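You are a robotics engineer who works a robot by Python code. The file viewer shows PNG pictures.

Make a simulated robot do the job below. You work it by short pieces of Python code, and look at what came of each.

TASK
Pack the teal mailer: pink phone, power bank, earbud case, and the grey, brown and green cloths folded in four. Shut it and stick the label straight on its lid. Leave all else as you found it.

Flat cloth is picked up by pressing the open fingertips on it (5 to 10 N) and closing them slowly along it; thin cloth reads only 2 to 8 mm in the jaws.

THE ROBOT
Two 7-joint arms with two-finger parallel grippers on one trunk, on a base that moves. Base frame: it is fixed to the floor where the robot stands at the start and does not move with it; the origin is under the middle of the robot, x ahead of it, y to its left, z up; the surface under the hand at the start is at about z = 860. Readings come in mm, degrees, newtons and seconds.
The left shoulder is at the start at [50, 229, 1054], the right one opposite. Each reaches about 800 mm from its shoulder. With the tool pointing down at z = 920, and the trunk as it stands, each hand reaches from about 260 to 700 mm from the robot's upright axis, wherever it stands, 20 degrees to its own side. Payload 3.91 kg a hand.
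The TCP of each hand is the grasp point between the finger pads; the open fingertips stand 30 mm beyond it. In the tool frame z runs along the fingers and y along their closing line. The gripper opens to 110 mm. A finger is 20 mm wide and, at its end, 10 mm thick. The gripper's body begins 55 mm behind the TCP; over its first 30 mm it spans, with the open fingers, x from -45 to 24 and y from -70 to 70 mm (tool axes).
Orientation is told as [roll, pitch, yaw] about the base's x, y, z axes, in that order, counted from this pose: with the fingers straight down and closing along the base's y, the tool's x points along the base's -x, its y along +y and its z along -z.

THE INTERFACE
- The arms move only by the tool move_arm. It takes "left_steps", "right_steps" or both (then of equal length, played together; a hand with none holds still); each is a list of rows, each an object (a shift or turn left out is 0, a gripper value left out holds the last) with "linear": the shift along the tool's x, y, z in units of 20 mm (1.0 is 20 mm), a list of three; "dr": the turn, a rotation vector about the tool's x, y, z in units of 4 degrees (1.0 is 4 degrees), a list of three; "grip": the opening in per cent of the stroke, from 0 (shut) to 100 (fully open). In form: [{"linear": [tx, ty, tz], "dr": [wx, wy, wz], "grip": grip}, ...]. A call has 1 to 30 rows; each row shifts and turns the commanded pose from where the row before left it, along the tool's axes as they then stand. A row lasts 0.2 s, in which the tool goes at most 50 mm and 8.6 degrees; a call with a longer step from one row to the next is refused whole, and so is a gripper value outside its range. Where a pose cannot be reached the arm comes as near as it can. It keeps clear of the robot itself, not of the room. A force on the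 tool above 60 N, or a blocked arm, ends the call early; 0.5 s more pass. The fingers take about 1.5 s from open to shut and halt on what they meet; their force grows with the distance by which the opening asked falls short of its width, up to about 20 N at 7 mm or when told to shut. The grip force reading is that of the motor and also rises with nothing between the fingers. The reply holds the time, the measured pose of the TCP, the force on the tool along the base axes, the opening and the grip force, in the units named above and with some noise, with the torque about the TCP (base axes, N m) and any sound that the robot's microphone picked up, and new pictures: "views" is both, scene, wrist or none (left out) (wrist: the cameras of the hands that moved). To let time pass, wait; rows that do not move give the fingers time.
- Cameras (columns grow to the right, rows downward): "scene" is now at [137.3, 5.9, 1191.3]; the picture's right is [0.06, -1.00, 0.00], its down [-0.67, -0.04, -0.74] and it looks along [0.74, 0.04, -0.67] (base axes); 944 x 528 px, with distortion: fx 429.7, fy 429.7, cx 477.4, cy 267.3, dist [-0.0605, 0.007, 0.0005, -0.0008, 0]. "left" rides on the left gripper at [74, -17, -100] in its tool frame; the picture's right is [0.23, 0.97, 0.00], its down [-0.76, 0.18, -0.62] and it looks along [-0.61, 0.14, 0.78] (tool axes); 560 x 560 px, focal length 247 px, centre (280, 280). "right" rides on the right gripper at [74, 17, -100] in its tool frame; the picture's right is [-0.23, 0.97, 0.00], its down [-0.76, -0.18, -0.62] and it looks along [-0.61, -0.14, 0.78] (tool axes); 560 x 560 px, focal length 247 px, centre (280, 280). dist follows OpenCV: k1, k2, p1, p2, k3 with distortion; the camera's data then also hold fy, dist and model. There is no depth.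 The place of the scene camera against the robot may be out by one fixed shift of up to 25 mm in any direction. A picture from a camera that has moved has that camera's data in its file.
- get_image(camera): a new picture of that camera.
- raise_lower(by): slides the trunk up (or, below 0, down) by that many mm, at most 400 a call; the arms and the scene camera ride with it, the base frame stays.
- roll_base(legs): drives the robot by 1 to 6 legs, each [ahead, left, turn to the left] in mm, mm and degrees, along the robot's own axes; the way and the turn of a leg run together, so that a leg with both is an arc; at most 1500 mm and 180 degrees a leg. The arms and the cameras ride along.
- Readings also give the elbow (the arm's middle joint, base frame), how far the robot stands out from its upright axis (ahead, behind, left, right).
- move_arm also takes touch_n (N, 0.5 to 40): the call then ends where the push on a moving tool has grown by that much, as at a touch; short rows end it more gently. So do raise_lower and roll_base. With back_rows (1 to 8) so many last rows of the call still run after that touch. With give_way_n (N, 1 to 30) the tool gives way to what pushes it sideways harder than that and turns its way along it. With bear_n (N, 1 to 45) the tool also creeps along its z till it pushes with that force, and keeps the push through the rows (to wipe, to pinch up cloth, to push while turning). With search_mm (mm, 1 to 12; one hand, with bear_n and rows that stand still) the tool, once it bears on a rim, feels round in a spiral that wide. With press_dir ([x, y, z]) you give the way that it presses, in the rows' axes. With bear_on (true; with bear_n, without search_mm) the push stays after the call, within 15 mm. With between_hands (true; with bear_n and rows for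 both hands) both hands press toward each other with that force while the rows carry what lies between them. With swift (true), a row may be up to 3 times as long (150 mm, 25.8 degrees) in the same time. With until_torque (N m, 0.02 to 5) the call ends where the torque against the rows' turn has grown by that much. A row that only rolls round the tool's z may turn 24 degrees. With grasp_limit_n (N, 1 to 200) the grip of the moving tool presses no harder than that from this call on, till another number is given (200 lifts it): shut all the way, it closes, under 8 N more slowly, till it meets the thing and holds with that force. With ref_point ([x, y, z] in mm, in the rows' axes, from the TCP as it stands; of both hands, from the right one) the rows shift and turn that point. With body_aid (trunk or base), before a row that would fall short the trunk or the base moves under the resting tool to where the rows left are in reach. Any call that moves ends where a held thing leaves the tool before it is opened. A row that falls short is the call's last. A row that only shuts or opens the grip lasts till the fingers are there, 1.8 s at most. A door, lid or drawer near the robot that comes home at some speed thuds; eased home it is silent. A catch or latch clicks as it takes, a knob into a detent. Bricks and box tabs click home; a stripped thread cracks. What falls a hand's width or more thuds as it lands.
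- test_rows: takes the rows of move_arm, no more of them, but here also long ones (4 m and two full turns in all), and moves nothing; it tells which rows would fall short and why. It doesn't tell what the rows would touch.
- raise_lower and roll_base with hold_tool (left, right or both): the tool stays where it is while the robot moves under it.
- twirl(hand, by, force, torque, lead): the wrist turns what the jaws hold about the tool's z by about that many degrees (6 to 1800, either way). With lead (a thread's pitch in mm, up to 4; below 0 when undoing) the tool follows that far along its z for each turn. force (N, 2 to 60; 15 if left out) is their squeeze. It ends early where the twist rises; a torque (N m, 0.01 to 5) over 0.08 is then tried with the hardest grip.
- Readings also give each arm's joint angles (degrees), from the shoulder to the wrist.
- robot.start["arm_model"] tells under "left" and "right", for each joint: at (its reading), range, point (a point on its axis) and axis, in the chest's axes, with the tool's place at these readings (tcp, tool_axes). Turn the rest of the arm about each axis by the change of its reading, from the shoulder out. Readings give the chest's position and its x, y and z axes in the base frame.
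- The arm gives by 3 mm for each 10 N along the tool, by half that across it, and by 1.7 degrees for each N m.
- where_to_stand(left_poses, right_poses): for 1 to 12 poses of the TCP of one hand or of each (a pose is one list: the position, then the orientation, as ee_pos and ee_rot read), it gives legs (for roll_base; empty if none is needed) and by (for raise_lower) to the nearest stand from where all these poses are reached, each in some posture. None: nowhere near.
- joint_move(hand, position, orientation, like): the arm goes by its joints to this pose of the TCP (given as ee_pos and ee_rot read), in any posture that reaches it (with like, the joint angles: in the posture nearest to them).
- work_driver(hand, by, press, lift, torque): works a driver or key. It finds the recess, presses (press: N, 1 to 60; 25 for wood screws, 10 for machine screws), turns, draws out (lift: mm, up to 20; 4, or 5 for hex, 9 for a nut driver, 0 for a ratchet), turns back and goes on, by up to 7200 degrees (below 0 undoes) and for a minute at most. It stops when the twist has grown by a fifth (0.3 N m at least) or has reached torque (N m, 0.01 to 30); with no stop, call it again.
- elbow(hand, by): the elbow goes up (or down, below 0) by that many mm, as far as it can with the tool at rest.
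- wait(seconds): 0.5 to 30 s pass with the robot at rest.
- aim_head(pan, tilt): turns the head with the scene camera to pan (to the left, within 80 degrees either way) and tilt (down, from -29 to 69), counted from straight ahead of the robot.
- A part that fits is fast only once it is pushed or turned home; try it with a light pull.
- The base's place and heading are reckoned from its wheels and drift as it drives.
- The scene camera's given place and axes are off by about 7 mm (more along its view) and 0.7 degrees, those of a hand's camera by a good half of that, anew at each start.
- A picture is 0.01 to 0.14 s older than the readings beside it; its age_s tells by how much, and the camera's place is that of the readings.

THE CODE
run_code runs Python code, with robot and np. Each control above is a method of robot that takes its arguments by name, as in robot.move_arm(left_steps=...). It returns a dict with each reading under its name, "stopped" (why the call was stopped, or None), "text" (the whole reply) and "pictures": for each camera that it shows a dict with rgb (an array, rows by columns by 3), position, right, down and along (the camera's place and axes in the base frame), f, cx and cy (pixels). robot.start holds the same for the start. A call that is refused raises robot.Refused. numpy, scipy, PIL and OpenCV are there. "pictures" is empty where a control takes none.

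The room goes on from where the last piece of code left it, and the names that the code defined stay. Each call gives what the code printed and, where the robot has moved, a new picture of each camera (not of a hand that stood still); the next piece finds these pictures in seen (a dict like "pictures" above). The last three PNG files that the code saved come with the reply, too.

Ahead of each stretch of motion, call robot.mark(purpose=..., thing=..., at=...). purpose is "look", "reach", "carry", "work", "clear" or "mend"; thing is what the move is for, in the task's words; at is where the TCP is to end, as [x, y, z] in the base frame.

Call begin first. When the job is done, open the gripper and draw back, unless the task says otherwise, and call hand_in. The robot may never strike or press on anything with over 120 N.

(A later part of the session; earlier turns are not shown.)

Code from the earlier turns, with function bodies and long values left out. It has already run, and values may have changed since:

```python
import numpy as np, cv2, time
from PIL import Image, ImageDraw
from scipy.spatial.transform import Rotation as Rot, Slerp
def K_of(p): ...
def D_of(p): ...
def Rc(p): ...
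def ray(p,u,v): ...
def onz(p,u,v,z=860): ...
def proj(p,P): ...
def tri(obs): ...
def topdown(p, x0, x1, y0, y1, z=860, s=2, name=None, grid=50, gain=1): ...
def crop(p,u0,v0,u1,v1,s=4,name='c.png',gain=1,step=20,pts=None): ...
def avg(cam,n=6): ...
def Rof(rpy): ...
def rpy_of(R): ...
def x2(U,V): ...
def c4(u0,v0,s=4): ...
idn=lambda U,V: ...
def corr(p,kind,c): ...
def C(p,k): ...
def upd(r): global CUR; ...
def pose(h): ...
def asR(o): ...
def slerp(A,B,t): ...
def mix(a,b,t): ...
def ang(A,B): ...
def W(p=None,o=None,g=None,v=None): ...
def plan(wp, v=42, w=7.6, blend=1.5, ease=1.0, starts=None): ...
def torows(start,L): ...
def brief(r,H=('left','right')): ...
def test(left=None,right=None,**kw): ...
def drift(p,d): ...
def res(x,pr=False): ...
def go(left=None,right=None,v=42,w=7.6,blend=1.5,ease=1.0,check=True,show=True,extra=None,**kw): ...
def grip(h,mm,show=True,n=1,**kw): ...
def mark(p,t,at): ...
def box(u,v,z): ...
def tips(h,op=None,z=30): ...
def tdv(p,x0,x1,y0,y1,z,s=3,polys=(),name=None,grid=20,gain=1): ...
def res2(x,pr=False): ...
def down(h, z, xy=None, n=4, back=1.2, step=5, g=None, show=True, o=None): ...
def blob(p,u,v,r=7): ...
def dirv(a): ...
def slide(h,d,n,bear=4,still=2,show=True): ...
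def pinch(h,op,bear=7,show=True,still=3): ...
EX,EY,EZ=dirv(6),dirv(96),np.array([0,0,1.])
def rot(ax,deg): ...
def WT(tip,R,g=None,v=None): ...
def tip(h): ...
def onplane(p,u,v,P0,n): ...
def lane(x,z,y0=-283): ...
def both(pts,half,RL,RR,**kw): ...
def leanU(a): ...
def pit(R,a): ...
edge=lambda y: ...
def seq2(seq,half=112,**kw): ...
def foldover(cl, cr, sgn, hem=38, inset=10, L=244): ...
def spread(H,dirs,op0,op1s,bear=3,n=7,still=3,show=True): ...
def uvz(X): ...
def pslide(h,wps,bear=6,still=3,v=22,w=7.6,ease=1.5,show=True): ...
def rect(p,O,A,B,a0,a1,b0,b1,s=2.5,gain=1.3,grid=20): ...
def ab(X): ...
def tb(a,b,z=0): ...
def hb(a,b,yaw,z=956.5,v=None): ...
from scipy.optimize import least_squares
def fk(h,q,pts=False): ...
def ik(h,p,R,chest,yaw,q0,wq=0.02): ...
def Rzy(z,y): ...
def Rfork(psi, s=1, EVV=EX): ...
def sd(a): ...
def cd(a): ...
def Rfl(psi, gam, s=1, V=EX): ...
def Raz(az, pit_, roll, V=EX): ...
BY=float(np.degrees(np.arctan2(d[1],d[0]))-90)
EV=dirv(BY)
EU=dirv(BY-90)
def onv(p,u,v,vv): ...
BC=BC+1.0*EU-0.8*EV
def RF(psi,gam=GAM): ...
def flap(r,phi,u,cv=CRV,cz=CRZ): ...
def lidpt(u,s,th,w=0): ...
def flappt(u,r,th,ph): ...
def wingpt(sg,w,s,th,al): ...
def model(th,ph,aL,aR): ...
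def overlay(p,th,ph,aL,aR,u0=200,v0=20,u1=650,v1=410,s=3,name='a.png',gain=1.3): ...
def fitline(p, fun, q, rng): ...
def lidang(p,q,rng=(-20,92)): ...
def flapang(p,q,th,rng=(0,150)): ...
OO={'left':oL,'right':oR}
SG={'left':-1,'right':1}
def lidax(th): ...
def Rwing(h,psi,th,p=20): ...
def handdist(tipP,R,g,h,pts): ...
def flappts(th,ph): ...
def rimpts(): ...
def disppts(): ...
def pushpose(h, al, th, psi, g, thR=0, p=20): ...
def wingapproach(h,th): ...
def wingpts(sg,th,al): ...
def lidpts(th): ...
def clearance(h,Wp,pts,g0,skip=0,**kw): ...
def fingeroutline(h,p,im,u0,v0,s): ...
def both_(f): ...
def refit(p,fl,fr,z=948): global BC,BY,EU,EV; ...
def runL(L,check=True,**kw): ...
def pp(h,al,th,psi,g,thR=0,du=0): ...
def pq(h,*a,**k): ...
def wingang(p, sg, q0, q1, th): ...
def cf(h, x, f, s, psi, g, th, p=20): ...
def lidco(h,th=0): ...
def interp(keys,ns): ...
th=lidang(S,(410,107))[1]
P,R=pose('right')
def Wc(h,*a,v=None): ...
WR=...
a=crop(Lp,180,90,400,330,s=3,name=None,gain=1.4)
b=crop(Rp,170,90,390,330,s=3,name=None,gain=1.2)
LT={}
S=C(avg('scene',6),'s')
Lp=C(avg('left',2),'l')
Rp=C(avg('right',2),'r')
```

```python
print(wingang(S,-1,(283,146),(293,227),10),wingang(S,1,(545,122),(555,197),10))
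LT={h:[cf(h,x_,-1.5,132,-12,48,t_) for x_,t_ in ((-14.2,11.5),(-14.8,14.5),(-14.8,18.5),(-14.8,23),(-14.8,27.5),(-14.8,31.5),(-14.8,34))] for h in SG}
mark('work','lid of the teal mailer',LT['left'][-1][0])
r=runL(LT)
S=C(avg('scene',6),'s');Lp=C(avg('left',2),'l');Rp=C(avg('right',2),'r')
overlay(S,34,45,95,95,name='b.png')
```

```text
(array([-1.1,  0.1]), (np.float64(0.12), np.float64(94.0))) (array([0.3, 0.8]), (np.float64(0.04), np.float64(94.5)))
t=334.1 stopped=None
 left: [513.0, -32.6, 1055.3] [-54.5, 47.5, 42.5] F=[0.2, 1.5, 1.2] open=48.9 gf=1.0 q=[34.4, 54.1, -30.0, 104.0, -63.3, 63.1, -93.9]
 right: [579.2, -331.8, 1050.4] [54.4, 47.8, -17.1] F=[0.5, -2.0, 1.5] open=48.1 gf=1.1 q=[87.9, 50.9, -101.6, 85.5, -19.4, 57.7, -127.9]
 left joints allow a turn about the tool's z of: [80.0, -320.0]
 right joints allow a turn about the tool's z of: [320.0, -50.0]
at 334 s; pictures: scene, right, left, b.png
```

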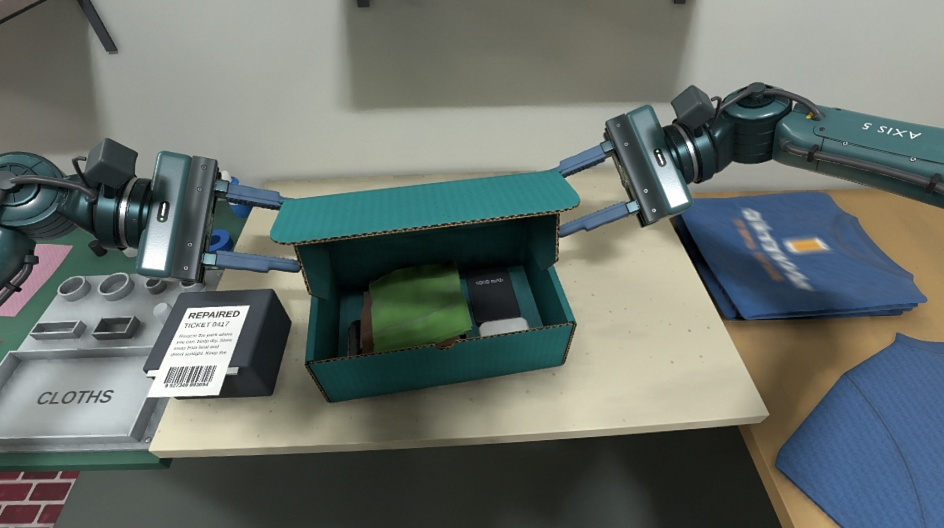

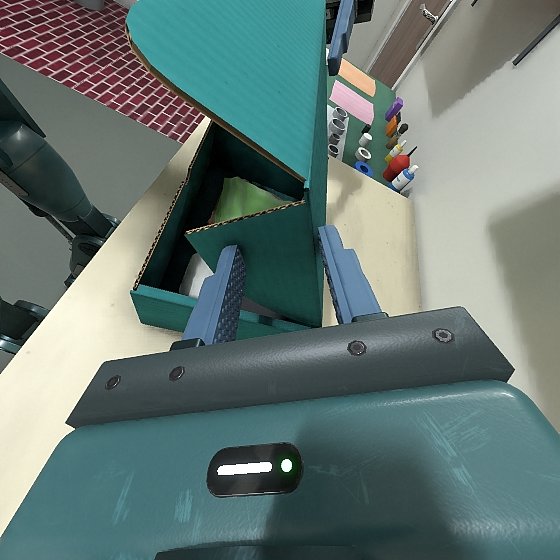

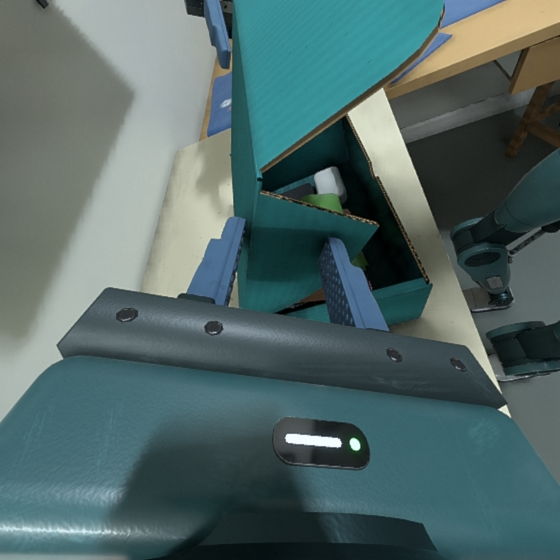

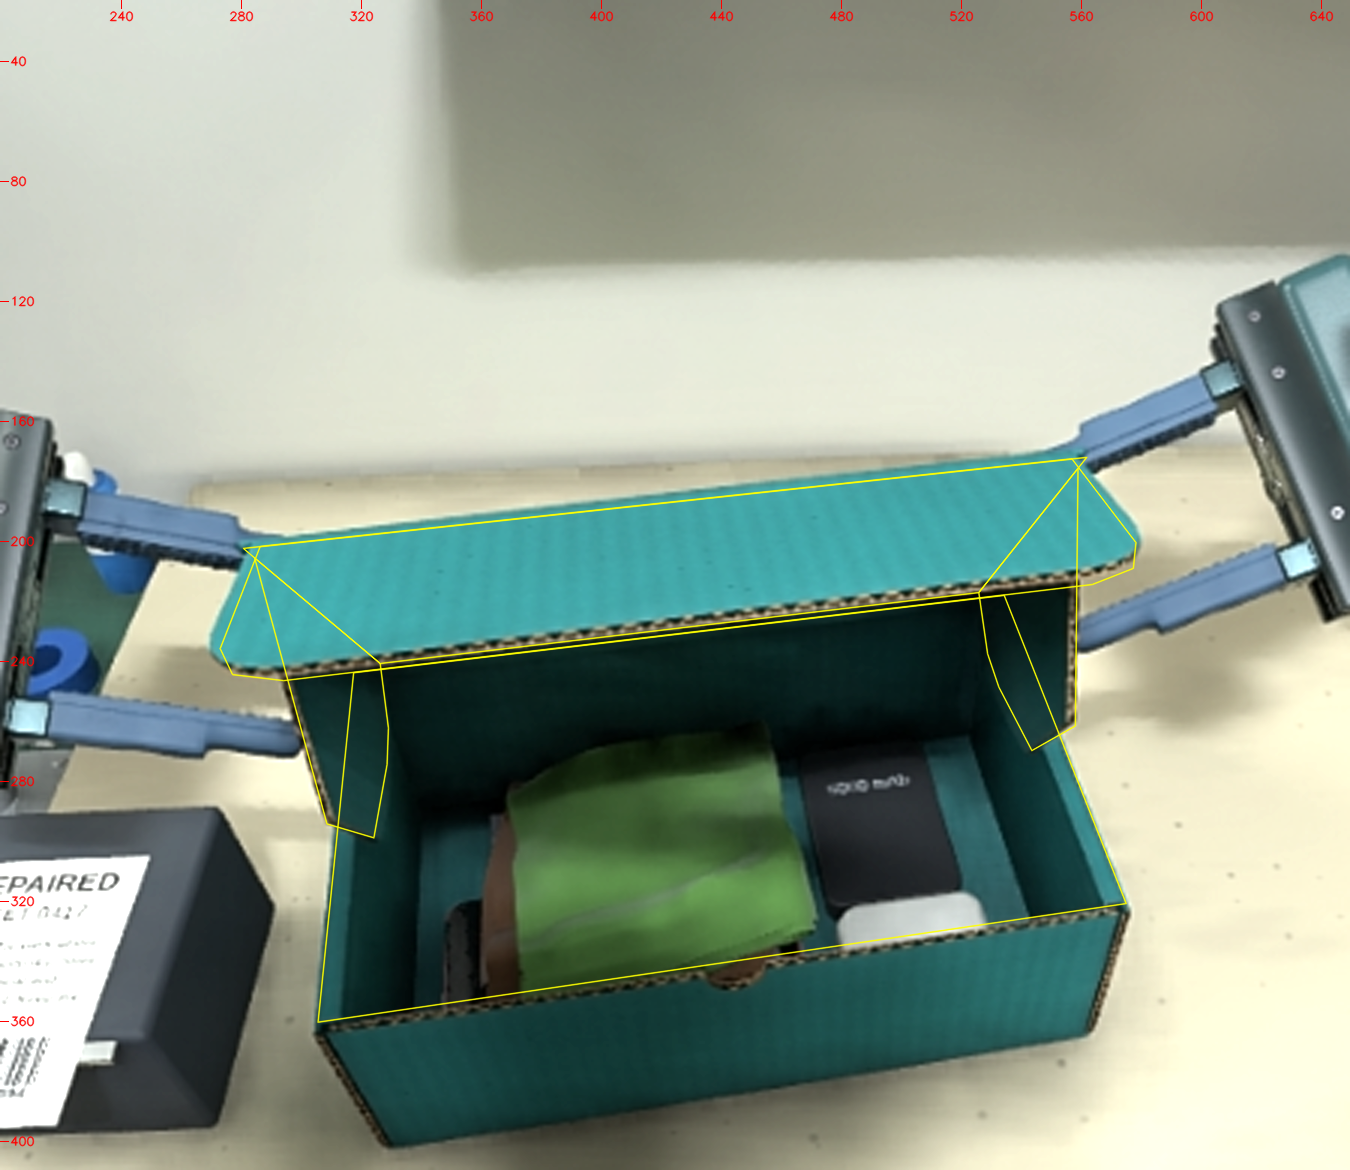

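```python
BC=BC-2.6*EV
LT={h:[cf(h,-14.8,-1.5,132,-12,48,t_) for t_ in (36,40,44.5,49,53,56)] for h in SG}
mark('work','lid of the teal mailer',LT['left'][-1][0])
r=runL(LT)
S=C(avg('scene',6),'s');Lp=C(avg('left',2),'l');Rp=C(avg('right',2),'r')
overlay(S,56,44,95,95,name='b.png')
```

```text
t=335.8 stopped=None
 left: [479.0, -39.4, 1014.6] [-66.6, 28.0, 34.8] F=[-0.6, 2.1, 2.0] open=49.1 gf=1.6 q=[15.9, 58.0, -23.1, 114.9, -67.6, 48.2, -116.3]
 right: [545.4, -339.4, 1010.6] [66.5, 27.6, -9.8] F=[0.0, -2.8, 0.8] open=47.8 gf=0.5 q=[78.3, 59.7, -97.8, 98.8, -21.6, 42.7, -152.7]
 left joints allow a turn about the tool's z of: [60.0, -360.0]
 right joints allow a turn about the tool's z of: [360.0, -30.0]
at 336 s; pictures: scene, right, left, b.png
```

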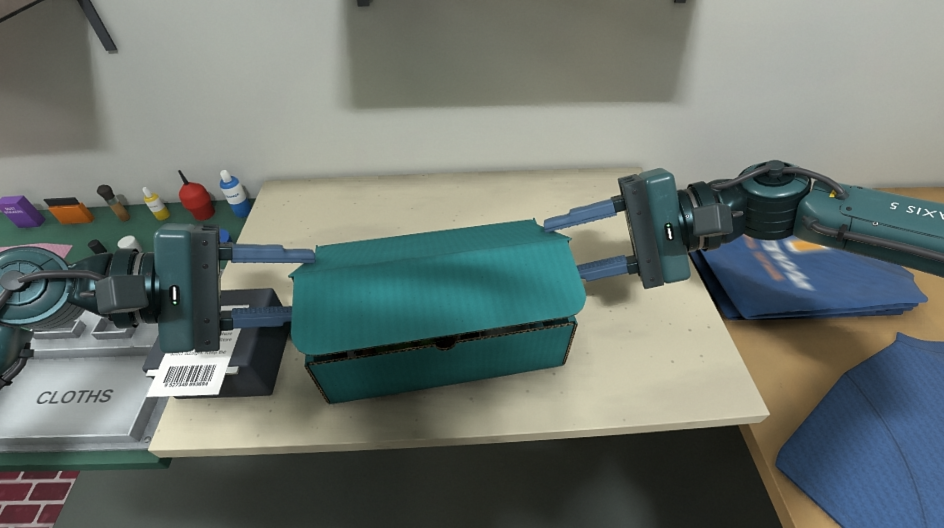

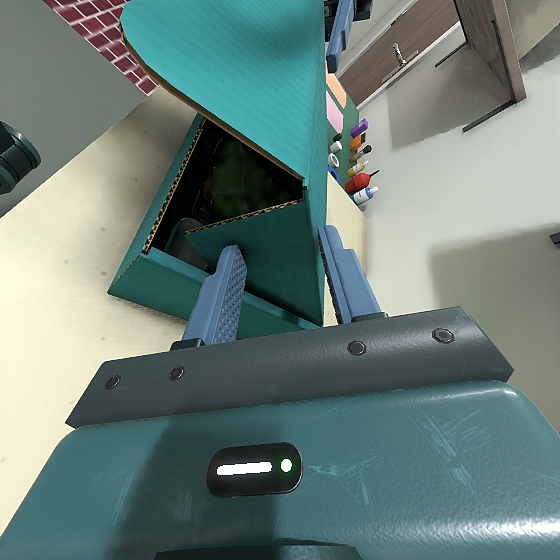

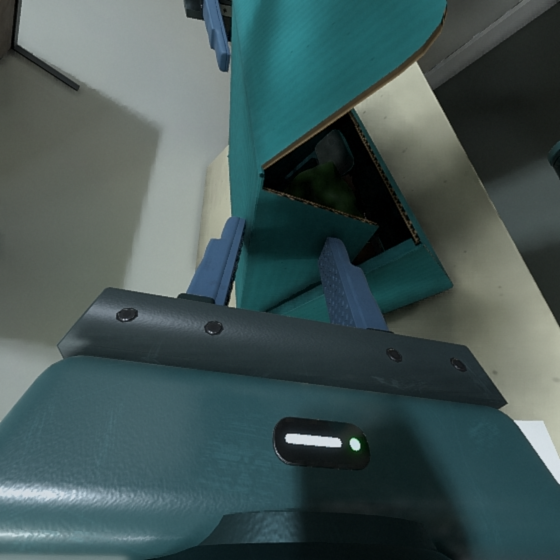

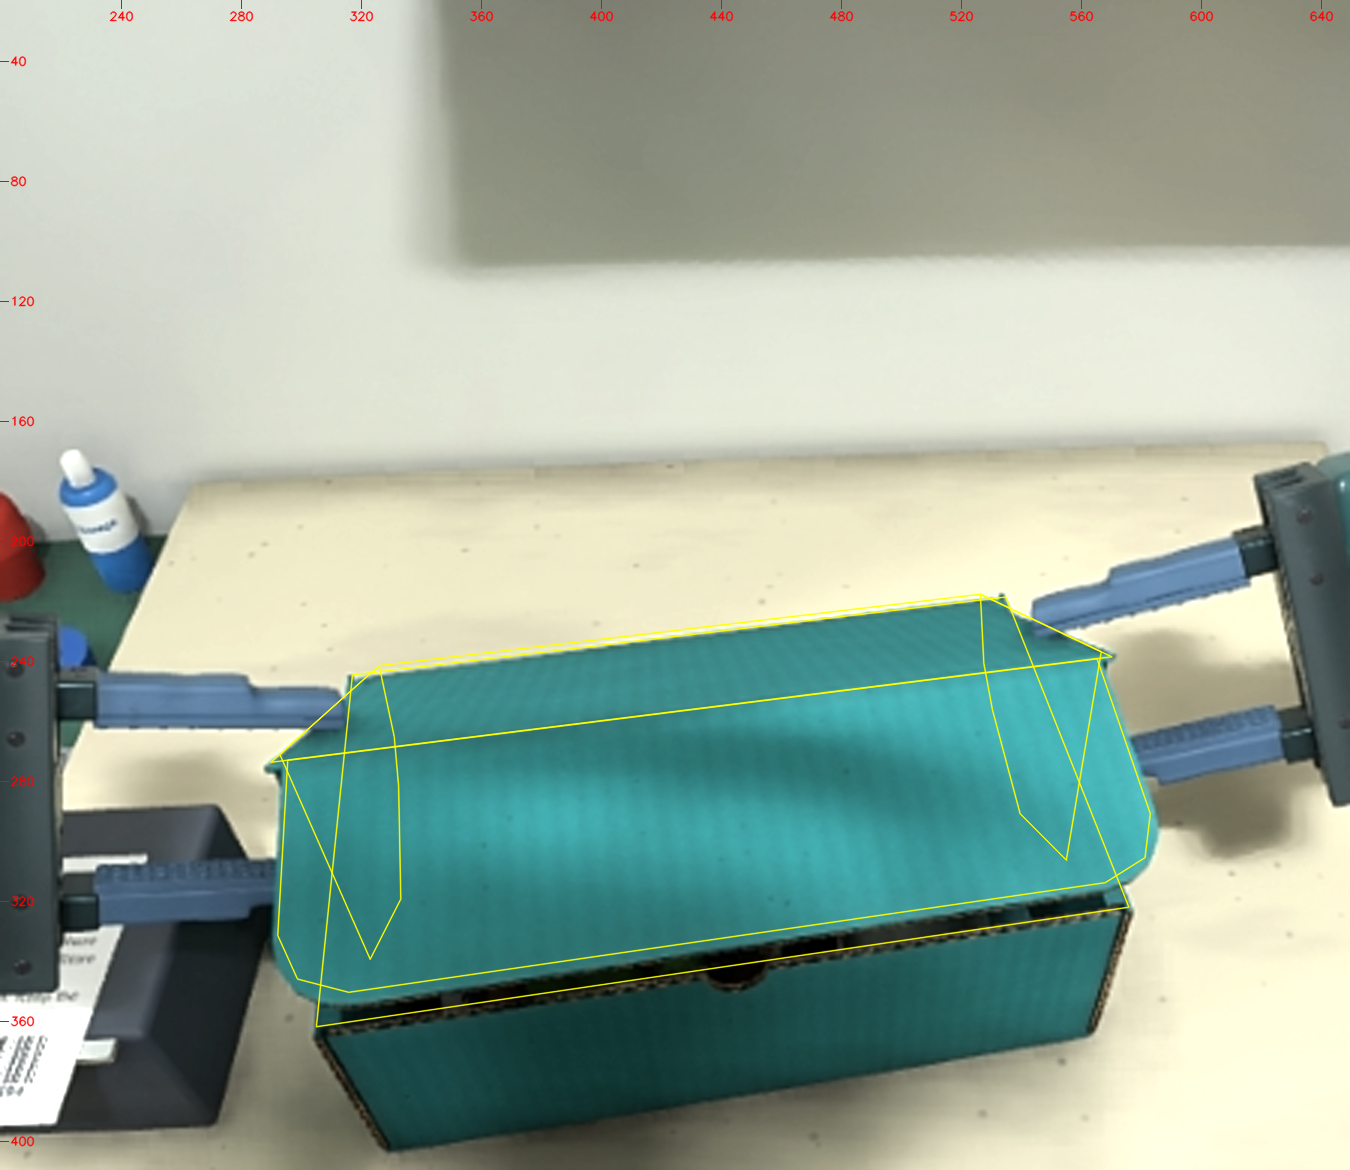

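```python
ims=[crop(S,280,255,360,385,s=7,name=None,gain=1.5,step=10),crop(S,520,215,600,345,s=7,name=None,gain=1.5,step=10)]
Image.fromarray(np.hstack(ims)).save('a.png')
Lp=C(avg('left',6),'l');Rp=C(avg('right',6),'r')
refit(S,(303.6,364.6),(577,322.8))
FL_=81
a=overlay(Lp,56,44,96,96,240,0,470,330,s=3,name=None,gain=1.8);b=overlay(Rp,56,44,96,96,100,0,330,330,s=3,name=None,gain=1.2)
Image.fromarray(np.hstack([a,b])).save('b.png')
```

```text
box 12.94 [ 542.5 -183.3    0. ] 290.0
at 336 s; pictures: a.png, b.png
```

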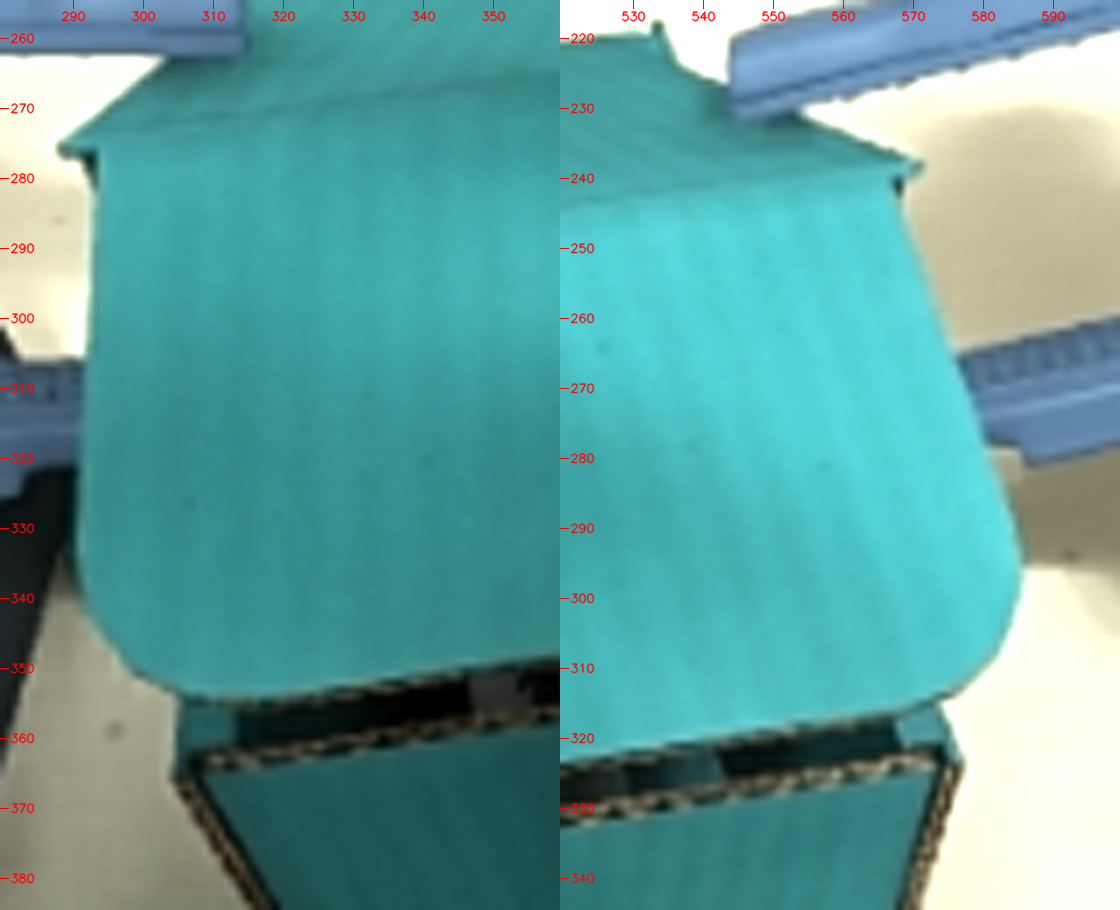

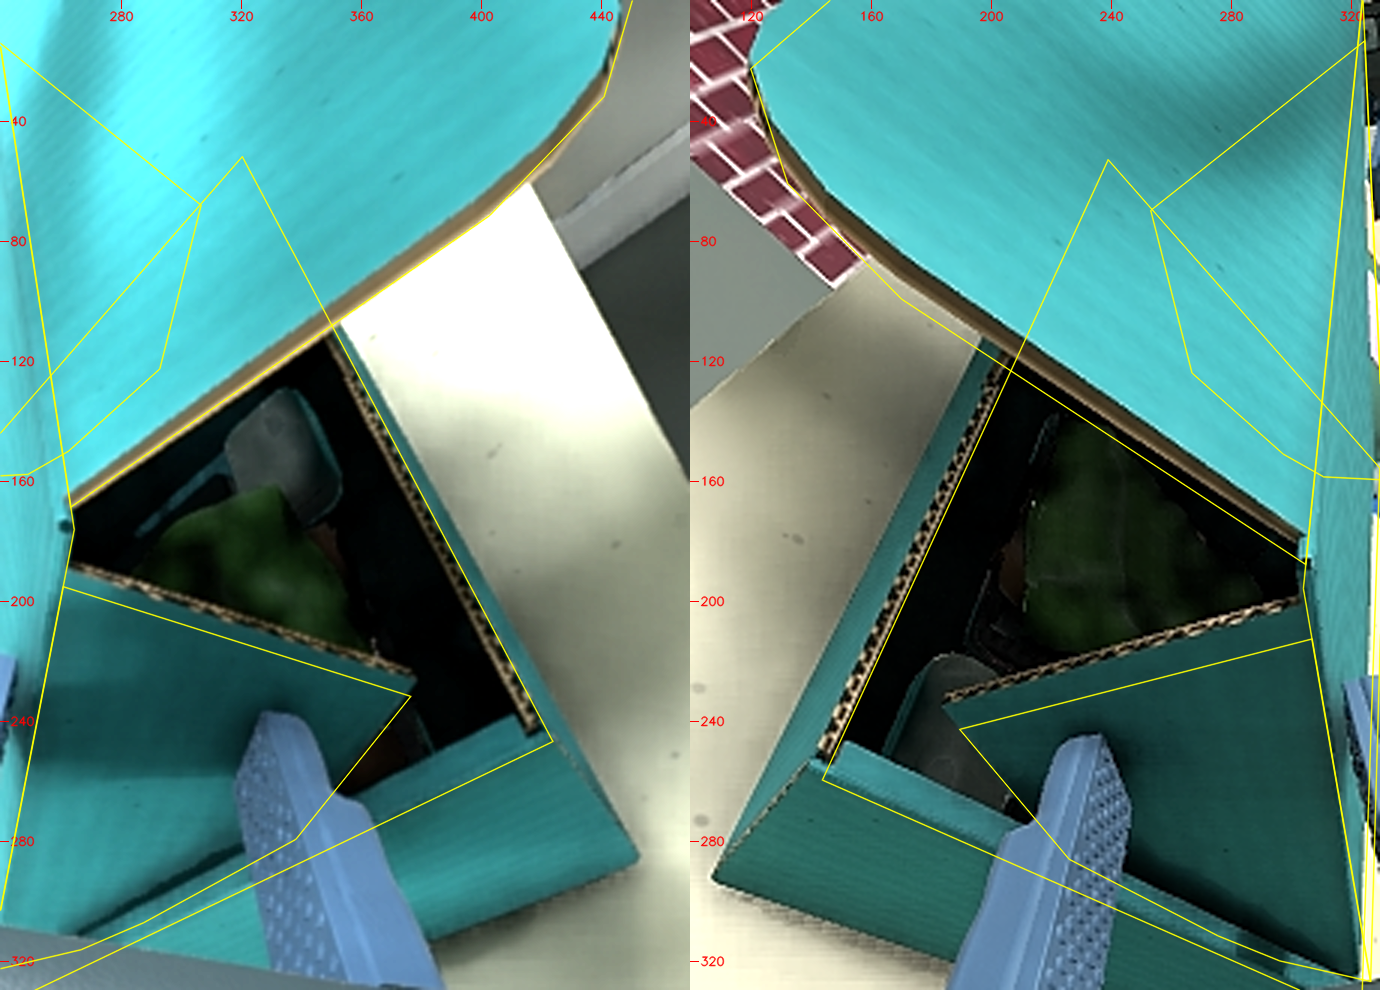

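```python
def minrot(R,z):
    z=np.array(z,float)/np.linalg.norm(z);a=np.cross(R[:,2],z);return Rot.from_rotvec(a/np.linalg.norm(a)*np.arccos(np.clip(R[:,2]@z,-1,1))).as_matrix()@R
def tipcorners(R,g=0,both=True):
    return np.array([R@np.array([x,y,0]) for x in(-10,10) for y in ((-g/2-8.5,g/2+8.5))])
def pushflap(h,R,u,r,th,ph,gap=0):
    N=-EV*cd(th+ph)*-1+EZ*sd(th+ph)      # outer normal of the flap
    N=EV*cd(th+ph)+EZ*sd(th+ph)
    K=tipcorners(R);k=K[np.argmin(K@N)]
    t=flappt(u,r,th,ph)+(1.5+gap)*N-k
    return (t-OO[h]-30*R[:,2],R,0)
def holdlid(h,R,g,x,s,th,dz=0):
    Sx_,Wd=lidax(th);yo=R[:,1]*np.sign(-R[:,1]@lidax(56)[1]+ -SG[h]*(R[:,1]@EU))
    K=np.array([xx*R[:,0]+g/2*yo for xx in(-10,10)]);k0=K[1];k=K[np.argmax(K@Wd)]
    t=lidpt(SG[h]*(132+x),s,th,-1.5+dz)-k0-Wd*((k-k0)@Wd)
    return (t-OO[h]-30*R[:,2],R,g)
def plan_handover(hp,hh):
    sg=SG[hp];P,R=pose(hp);t=tip(hp)
    Rp_=minrot(R,EV*cd(38)*cd(38)-sg*EU*cd(38)*sd(38)-EZ*sd(38))
    Rp_=rot(Rp_[:,2],sg*-0)@Rp_
    p0=pushflap(hp,Rp_,-sg*62,62,56,44,gap=10)
    WP=[WT(t+sg*36*EU+[0,0,10],slerp(R,Rp_,.08),g=30,v=18),WT(box(sg*158,-70,1068),slerp(R,Rp_,.45),g=0),WT(box(sg*20,-108,1068),slerp(R,Rp_,.9)),W(p0[0],Rp_)]
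    k1=cf(hh,-19,-1.5,130,-30,52,56);k2=cf(hh,-20,-1.5,112,-44,56,56);k3=cf(hh,-20,-1.5,76,-50,56,56);k4=cf(hh,-20,-1.2,62,-50,56,56)
    WH=[W(*k) for k in (k1,k2,k3,k4)]
    LPp=[pushflap(hp,Rp_,-sg*62,r_,t_,f_) for r_,t_,f_ in [(62,56,44),(62,56,60),(62,56,76),(62,56,92),(60,56,104),(58,56,110),(54,60,110),(48,65,110)]]
    LPh=[holdlid(hh,k4[1],56,-20,62,t_) for t_ in (56,56,56,56,56,56,60,65)]
    return WP,WH,LPp,LPh,Rp_
for hp,hh in (('right','left'),('left','right')):
    WP,WH,LPp,LPh,Rp_=plan_handover(hp,hh)
    print(hp,'push; cam dir',np.round([Rp_[:,0]@EU,Rp_[:,0]@EV,Rp_[2,0]],2),round(ang(pose(hp)[1],Rp_)))
    print(' ',test(**{hp:WP+[W(*k) for k in LPp],hh:WH+[W(*k) for k in LPh]})['text'][:300])
    print('  flap clr',clearance(hp,WP,flappts(56,44)+lidpts(56),48))
    for k,(t_,f_) in zip(LPp[::1],[(56,44),(56,60),(56,76),(56,92),(56,104),(56,110),(60,110),(65,110)]):
        tt_=k[0]+OO[hp]+30*k[1][:,2];d1=handdist(tt_,k[1],0,hp,flappts(t_,f_));d2=handdist(tt_,k[1],0,hp,rimpts())
        print('  ',t_,f_,uvz(tt_),d1['body'],d1['cam'],'rim',min(d2.values()))
    for t_ in (56,65,90):
        k=holdlid(hh,WH[-1]['o'],56,-20,62,t_);tt_=k[0]+OO[hh]+30*k[1][:,2]
        print('  hold',t_,uvz(tt_),'rim',handdist(tt_,k[1],56,hh,rimpts()),'disp',min(handdist(tt_,k[1],56,hh,disppts()).values()),ab(k[0]-190*k[1][:,2]))
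```

```text
right push; cam dir [-0.84 -0.53  0.12] 39
  every row is in reach
  flap clr [0.0, 11.6, 23.9, 30.4, 14.4, 3.8, 6.2, 6.5, 3.6, 0.0, 0.0]
   56 44 [ -72.5 -114.5 1043.5] 46.1 120.9 rim 89.3
   56 60 [ -72.5 -109.6 1026.9] 49.9 125.1 rim 72.1
   56 76 [ -72.5 -100.3 1012.4] 54.2 129.5 rim 55.4
   56 92 [-68.2 -97.1 987.8] 52.7 128.3 rim 31.0
   56 104 [-68.2 -84.9 983.7] 40.5 117.2 rim 24.7
   56 110 [-68.2 -78.5 983.6] 35.3 111.3 rim 25.6
   60 110 [-68.2 -80.1 976.7] 33.4 108.4 rim 18.5
   65 110 [-68.2 -81.7 968.9] 32.3 106.4 rim 10.6
  hold 56 [-135.6   35.1  968.9] rim {'f+': 13.0, 'f-': 35.4, 'F+': 36.7, 'F-': 50.6, 'body': 89.3, 'cam': 133.7, 'wrist': 168.9} disp 31.9 [ 178.1  -56.  1144.5]
  hold 65 [-135.6   30.1  960.6] rim {'f+': 11.0, 'f-': 28.5, 'F+': 31.9, 'F-': 42.2, 'body': 82.5, 'cam': 126.1, 'wrist': 161.9} disp 24.8 [ 173.1  -56.6 1136.2]
  hold 90 [-135.6   23.7  940.7] rim {'f+': 21.6, 'f-': 15.6, 'F+': 26.1, 'F-': 22.3, 'body': 66.1, 'cam': 108.4, 'wrist': 145.4} disp 10.6 [ 166.7  -57.4 1116.3]
left push; cam dir [ 0.84 -0.53  0.12] 40
  left hand would fall short: row 6, 7, 8, 9, 10, 11 (row 6: joint 4 at its end (1 is at the shoulder); short by 11.0 mm and 2.0 degrees; another posture of the arm reaches the last pose; with body_aid the robot looks for a place from which the rows are in reach)
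  flap clr [0.0, 11.6, 23.1, 30.3, 12.5, 0.4, 2.4, 3.4, 1.4, 0.0, 0.0]
   56 44 [  72.5 -114.6 1043.5] 46.0 120.9 rim 89.3
   56 60 [  72.5 -109.6 1026.9] 49.9 125.1 rim 72.1
   56 76 [  72.5 -100.3 1012.4] 54.2 129.5 rim 55.4
   56 92 [ 68.2 -97.1 987.7] 52.7 128.4 rim 31.0
   56 104 [ 68.2 -84.9 983.7] 40.5 117.3 rim 24.7
   56 110 [ 68.2 -78.5 983.6] 35.3 111.4 rim 25.6
   60 110 [ 68.2 -80.1 976.7] 33.4 108.5 rim 18.5
   65 110 [ 68.2 -81.7 968.9] 32.3 106.4 rim 10.6
  hold 56 [135.6  35.1 968.9] rim {'f+': 35.4, 'f-': 13.0, 'F+': 50.6, 'F-': 36.7, 'body': 89.3, 'cam': 133.7, 'wrist': 168.9} disp 308.2 [ 242.4 -590.  1140.4]
  hold 65 [135.6  30.1 960.6] rim {'f+': 28.5, 'f-': 11.0, 'F+': 42.2, 'F-': 31.9, 'body': 82.5, 'cam': 126.1, 'wrist': 161.9} disp 306.7 [ 237.4 -590.6 1132. ]
  hold 90 [135.6  23.7 940.7] rim {'f+': 15.6, 'f-': 21.6, 'F+': 22.3, 'F-': 26.1, 'body': 66.1, 'cam': 108.4, 'wrist': 145.4} disp 304.1 [ 231.  -591.4 1112.1]
at 336 s; pictures: scene
```

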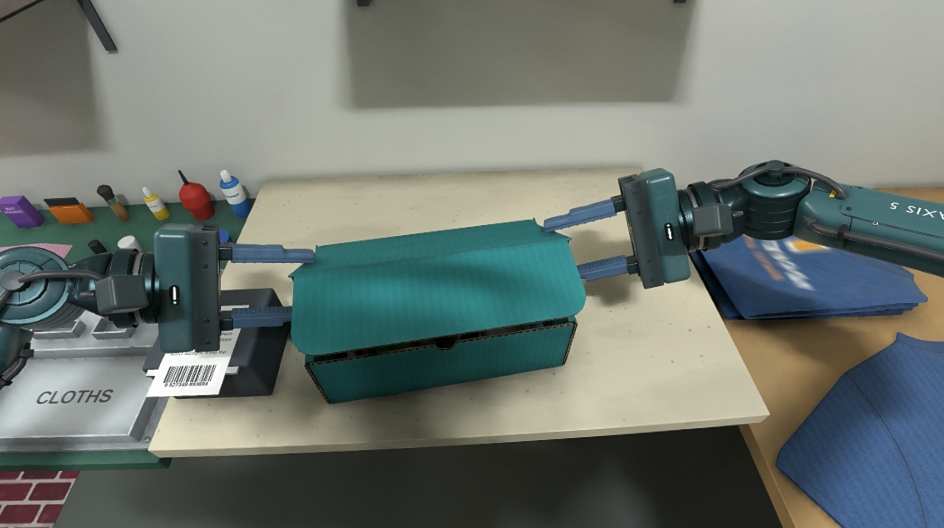

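```python
def pushflap(h,R,u,r,th,ph,gap=0):
    N=EV*cd(th+ph)+EZ*sd(th+ph);K=tipcorners(R)
    t=flappt(u,r,th,ph)+(1.5+gap-(K@N).min())*N
    return (t-OO[h]-30*R[:,2],R,0)
WP,WH,LPp,LPh,RPU=plan_handover('right','left')
p0=pushflap('right',RPU,-70,60,56,44,gap=12)
Rn=pose('right')[1];t=tip('right')
WP=[WT(t+38*EU+[0,0,10],slerp(Rn,RPU,.08),g=24,v=16),WT(box(160,-66,1076),slerp(Rn,RPU,.45),g=1),WT(box(10,-108,1074),slerp(Rn,RPU,.9)),W(p0[0],RPU)]
print(clearance('right',WP,flappts(56,44)+lidpts(56),48,v=32))
mark('reach','lid flap of the teal mailer',p0[0])
r=go(right=WP,left=WH,v=32,w=6.5)
S=C(avg('scene',5),'s');Lp=C(avg('left',4),'l');Rp=C(avg('right',3),'r')
overlay(S,56,44,89,89,name='a.png');overlay(Lp,56,44,89,89,160,0,560,340,name='b.png',gain=1.6)
```

```text
[0.0, 9.3, 20.4, 24.8, 29.3, 30.0, 24.8, 26.0, 27.5, 28.6, 27.0, 22.3, 15.8, 12.3]
t=339.3 stopped=None
 left: [545.9, -24.4, 995.2] [-34.2, 17.8, 25.9] F=[0.1, 1.6, 3.7] open=56.4 gf=0.6 q=[52.4, 43.1, -44.1, 89.6, -84.5, 86.7, -118.9]
 right: [398.0, -158.0, 1072.4] [51.7, 7.0, -44.7] F=[0.1, -0.5, 0.3] open=0.0 gf=0.0 q=[98.3, 20.6, -99.9, 138.3, -143.2, 69.5, 6.2]
 left joints allow a turn about the tool's z of: [50.0, -290.0]
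 right joints allow a turn about the tool's z of: [220.0, -240.0]
at 339 s; pictures: scene, right, left, a.png, b.png
```

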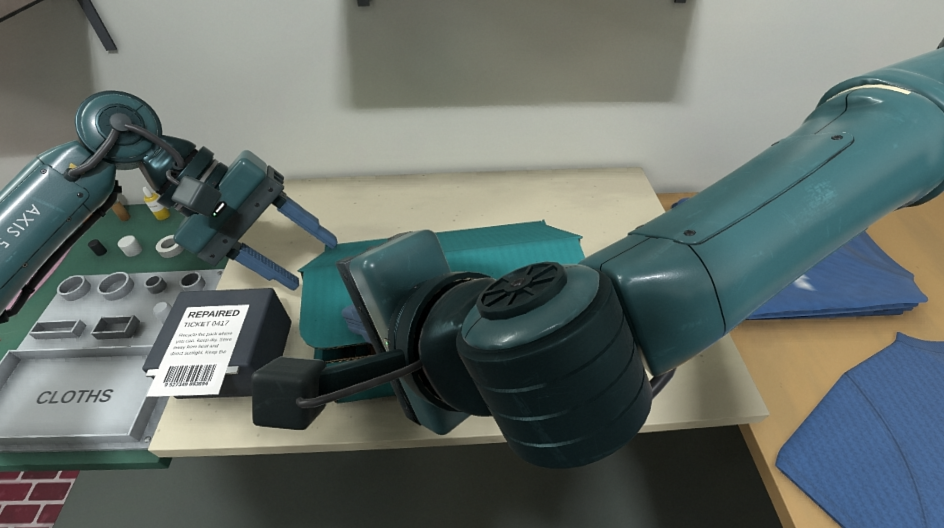

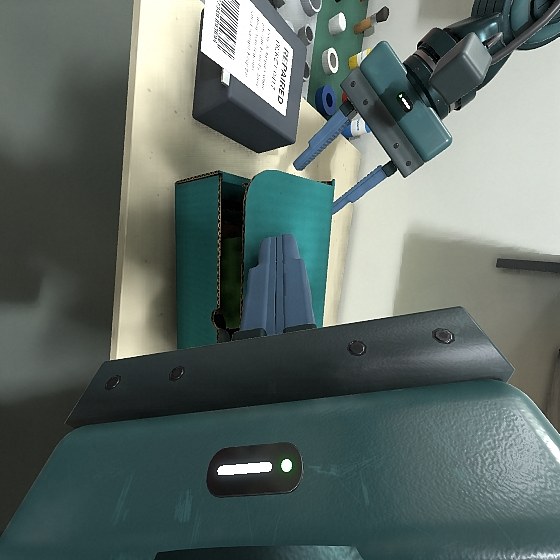

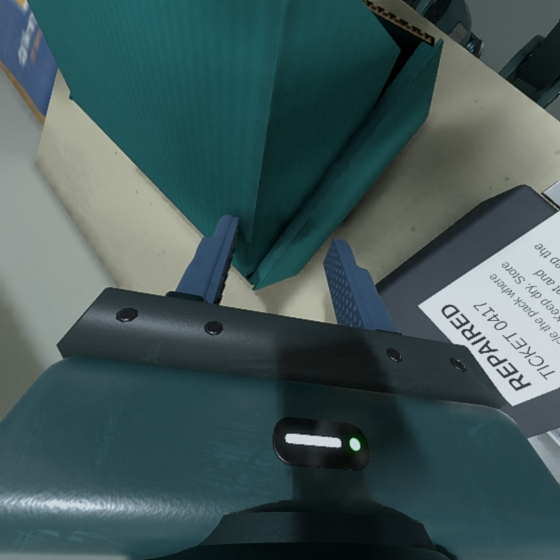

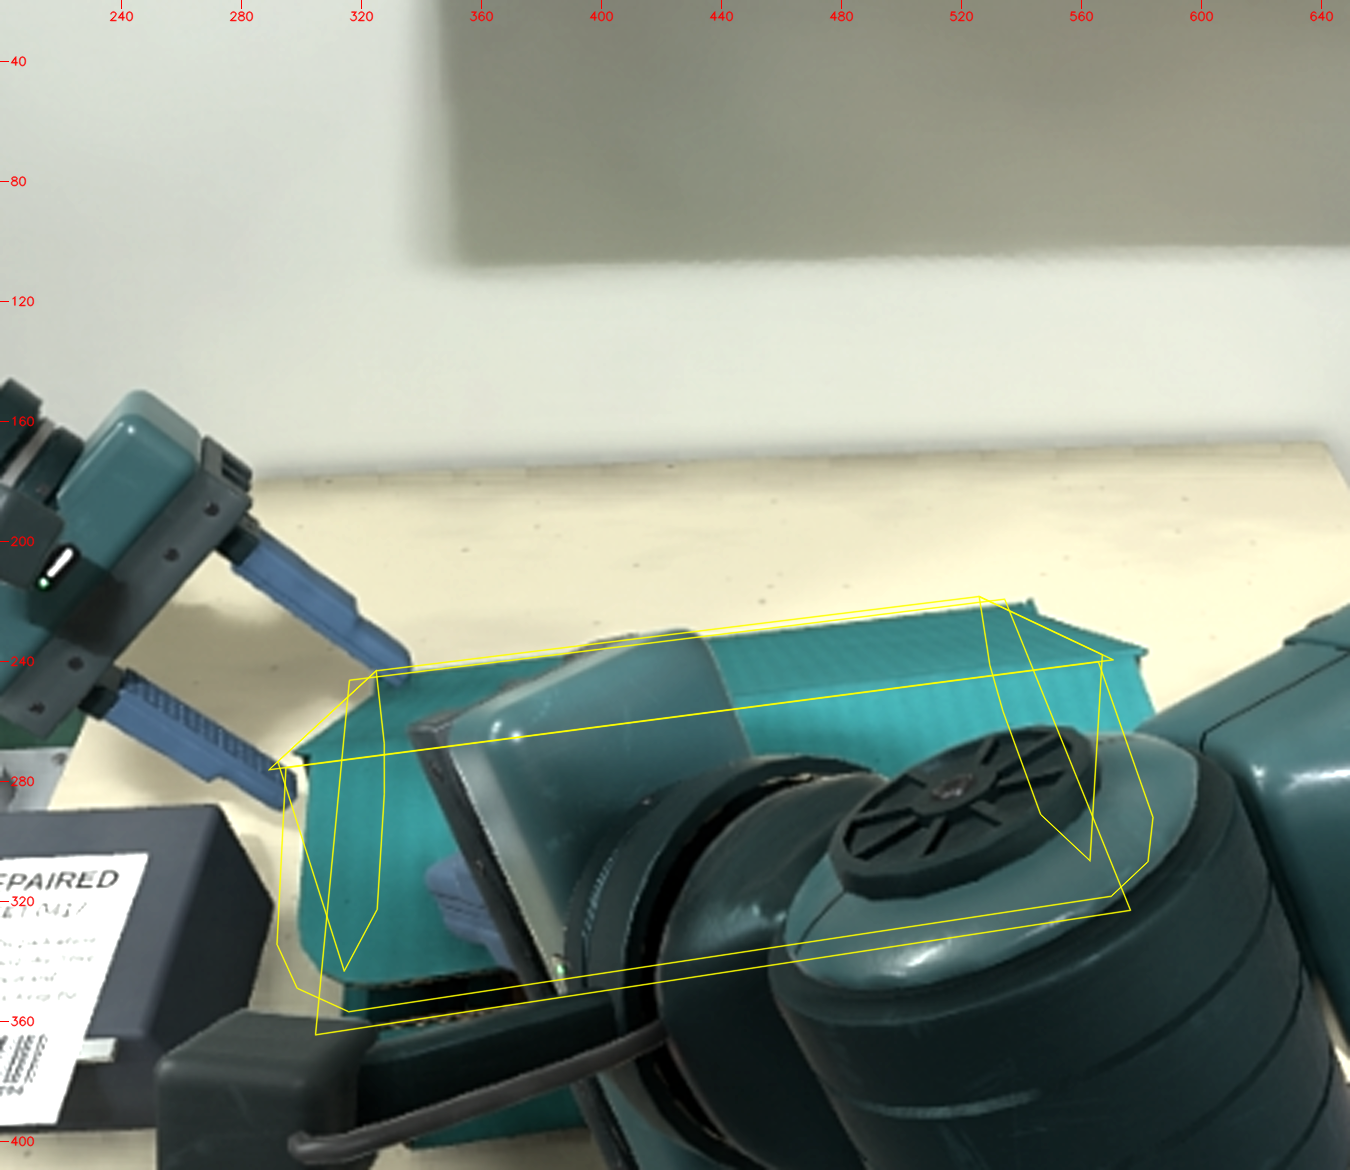

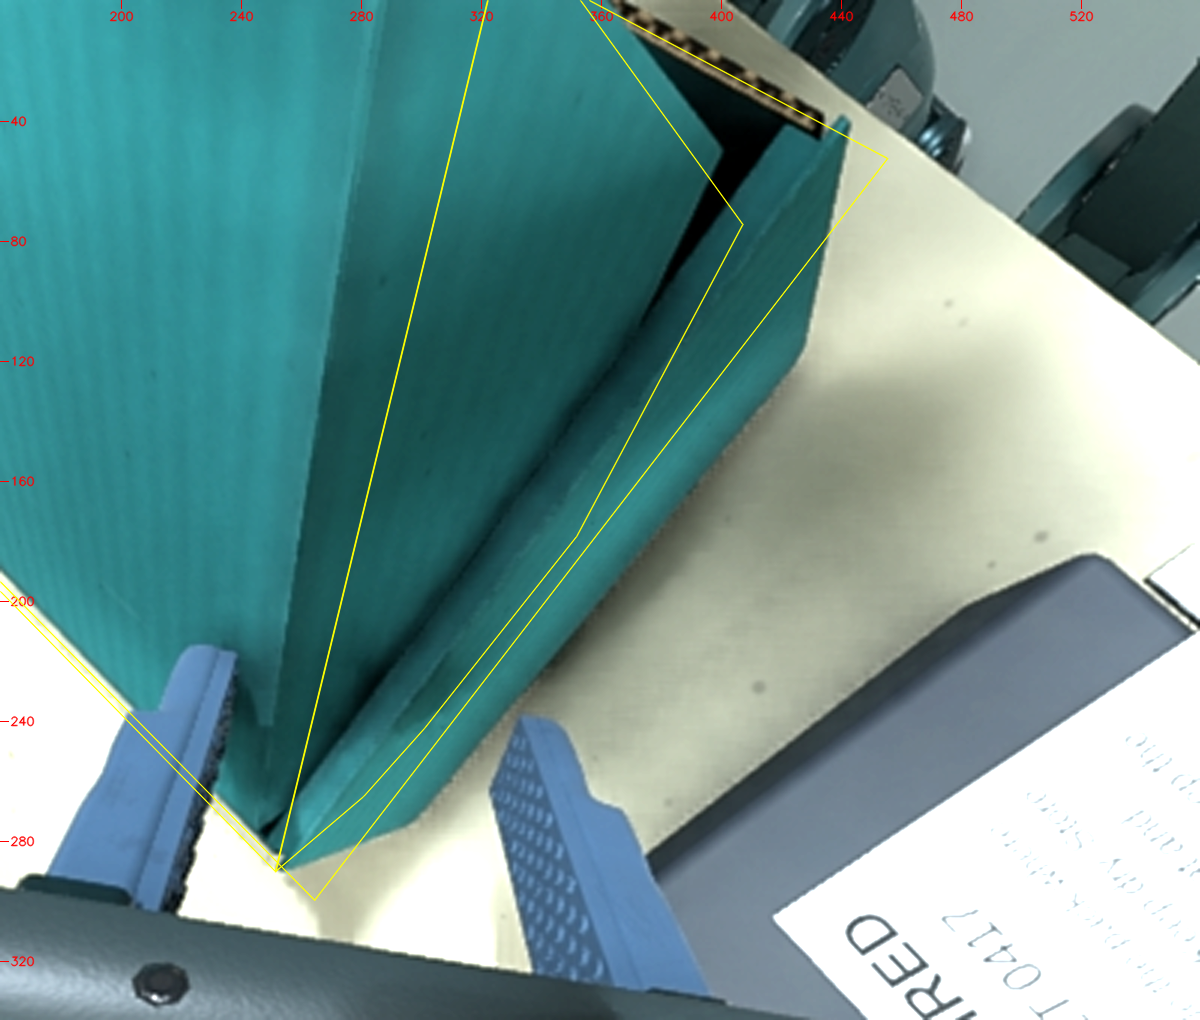

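```python
a=crop(Rp,160,150,360,300,s=6,name='a.png',gain=1.3,step=10)
ims=[crop(S,285,235,345,365,s=7,name=None,gain=1.5,step=10),crop(S,525,205,605,335,s=7,name=None,gain=1.5,step=10)]
Image.fromarray(np.hstack(ims)).save('b.png')
def setbox(c,y):
    global BY,EV,EU,BC
    BY=float(y);EV=dirv(BY);EU=dirv(BY-90);BC=np.array([c[0],c[1],0.])
def fitbox(obs,th0,ph0,fix=()):
    c0,y0_=BC.copy(),BY
    def f(x):
        setbox(c0[:2]+x[:2],y0_+x[2]);e=[]
        for p,fn,q in obs:
            P=fn(x[3],x[4]);e+=list((proj(p,P)[0]-q)*np.linalg.norm(P-p['position'])/p['f'])
        return np.array(e+[.02*(x[3]-th0),.02*(x[4]-ph0),.02*x[2]])
    s=least_squares(f,[0,0,0,th0,ph0]);e=f(s.x);x=s.x.copy();setbox(c0,y0_)
    print('du,dv',np.round([x[:2]@EU[:2],x[:2]@EV[:2]],1),'dyaw',round(x[2],2),'th',round(x[3],1),'ph',round(x[4],1),'res',np.round(e[:-3],1))
    return c0[:2]+x[:2],y0_+x[2],x[3],x[4]
FLt_=lambda t,p:box(-143.5,-86,948.5);FLb_=lambda t,p:box(-143.5,-86,859);BLt_=lambda t,p:box(-143.5,86,948.5);BLb_=lambda t,p:box(-143.5,86,859)
BRt_=lambda t,p:box(142,87,949);crL=lambda t,p:lidpt(-133.5,169,t);crR=lambda t,p:lidpt(133.5,169,t)
oS=[(S,crR,(582,236.5)),(S,crL,(297,269.5)),(S,BRt_,(543.5,220))]
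oLc=[(Lp,FLt_,(441,39)),(Lp,FLb_,(428,115)),(Lp,BLb_,(298,273)),(Lp,BLt_,(254,290))]
oRc=[(Rp,FLt_,(220,171.5)),(Rp,FLb_,(175,182)),(Rp,crL,(334,181))]
for o in (oS,oLc,oRc,oS+oLc+oRc): res=fitbox(o,55,44)
```

```text
du,dv [10.6 -2.1] dyaw -1.41 th 54.4 ph 44.0 res [ 1.   0.6 -0.3 -0.5 -0.8 -0.2]
du,dv [10.  -3.2] dyaw -0.53 th 55.0 ph 44.0 res [ 0.2 -0.6 -1.1  2.   1.2 -0.3  0.9 -1.7]
du,dv [ 14.6 -18.3] dyaw -5.45 th 53.4 ph 44.0 res [-1.3 -0.3  1.1  0.3  0.  -0. ]
du,dv [ 9.9 -4.6] dyaw -0.96 th 53.8 ph 44.0 res [ 1.2 -0.1 -1.3  0.6 -1.7  0.9  1.6 -0.8  0.1  2.   1.  -1.1  0.7 -2.4
  0.6  1.9  3.4  2.4  0.3 -1.1]
at 339 s; pictures: a.png, b.png
```

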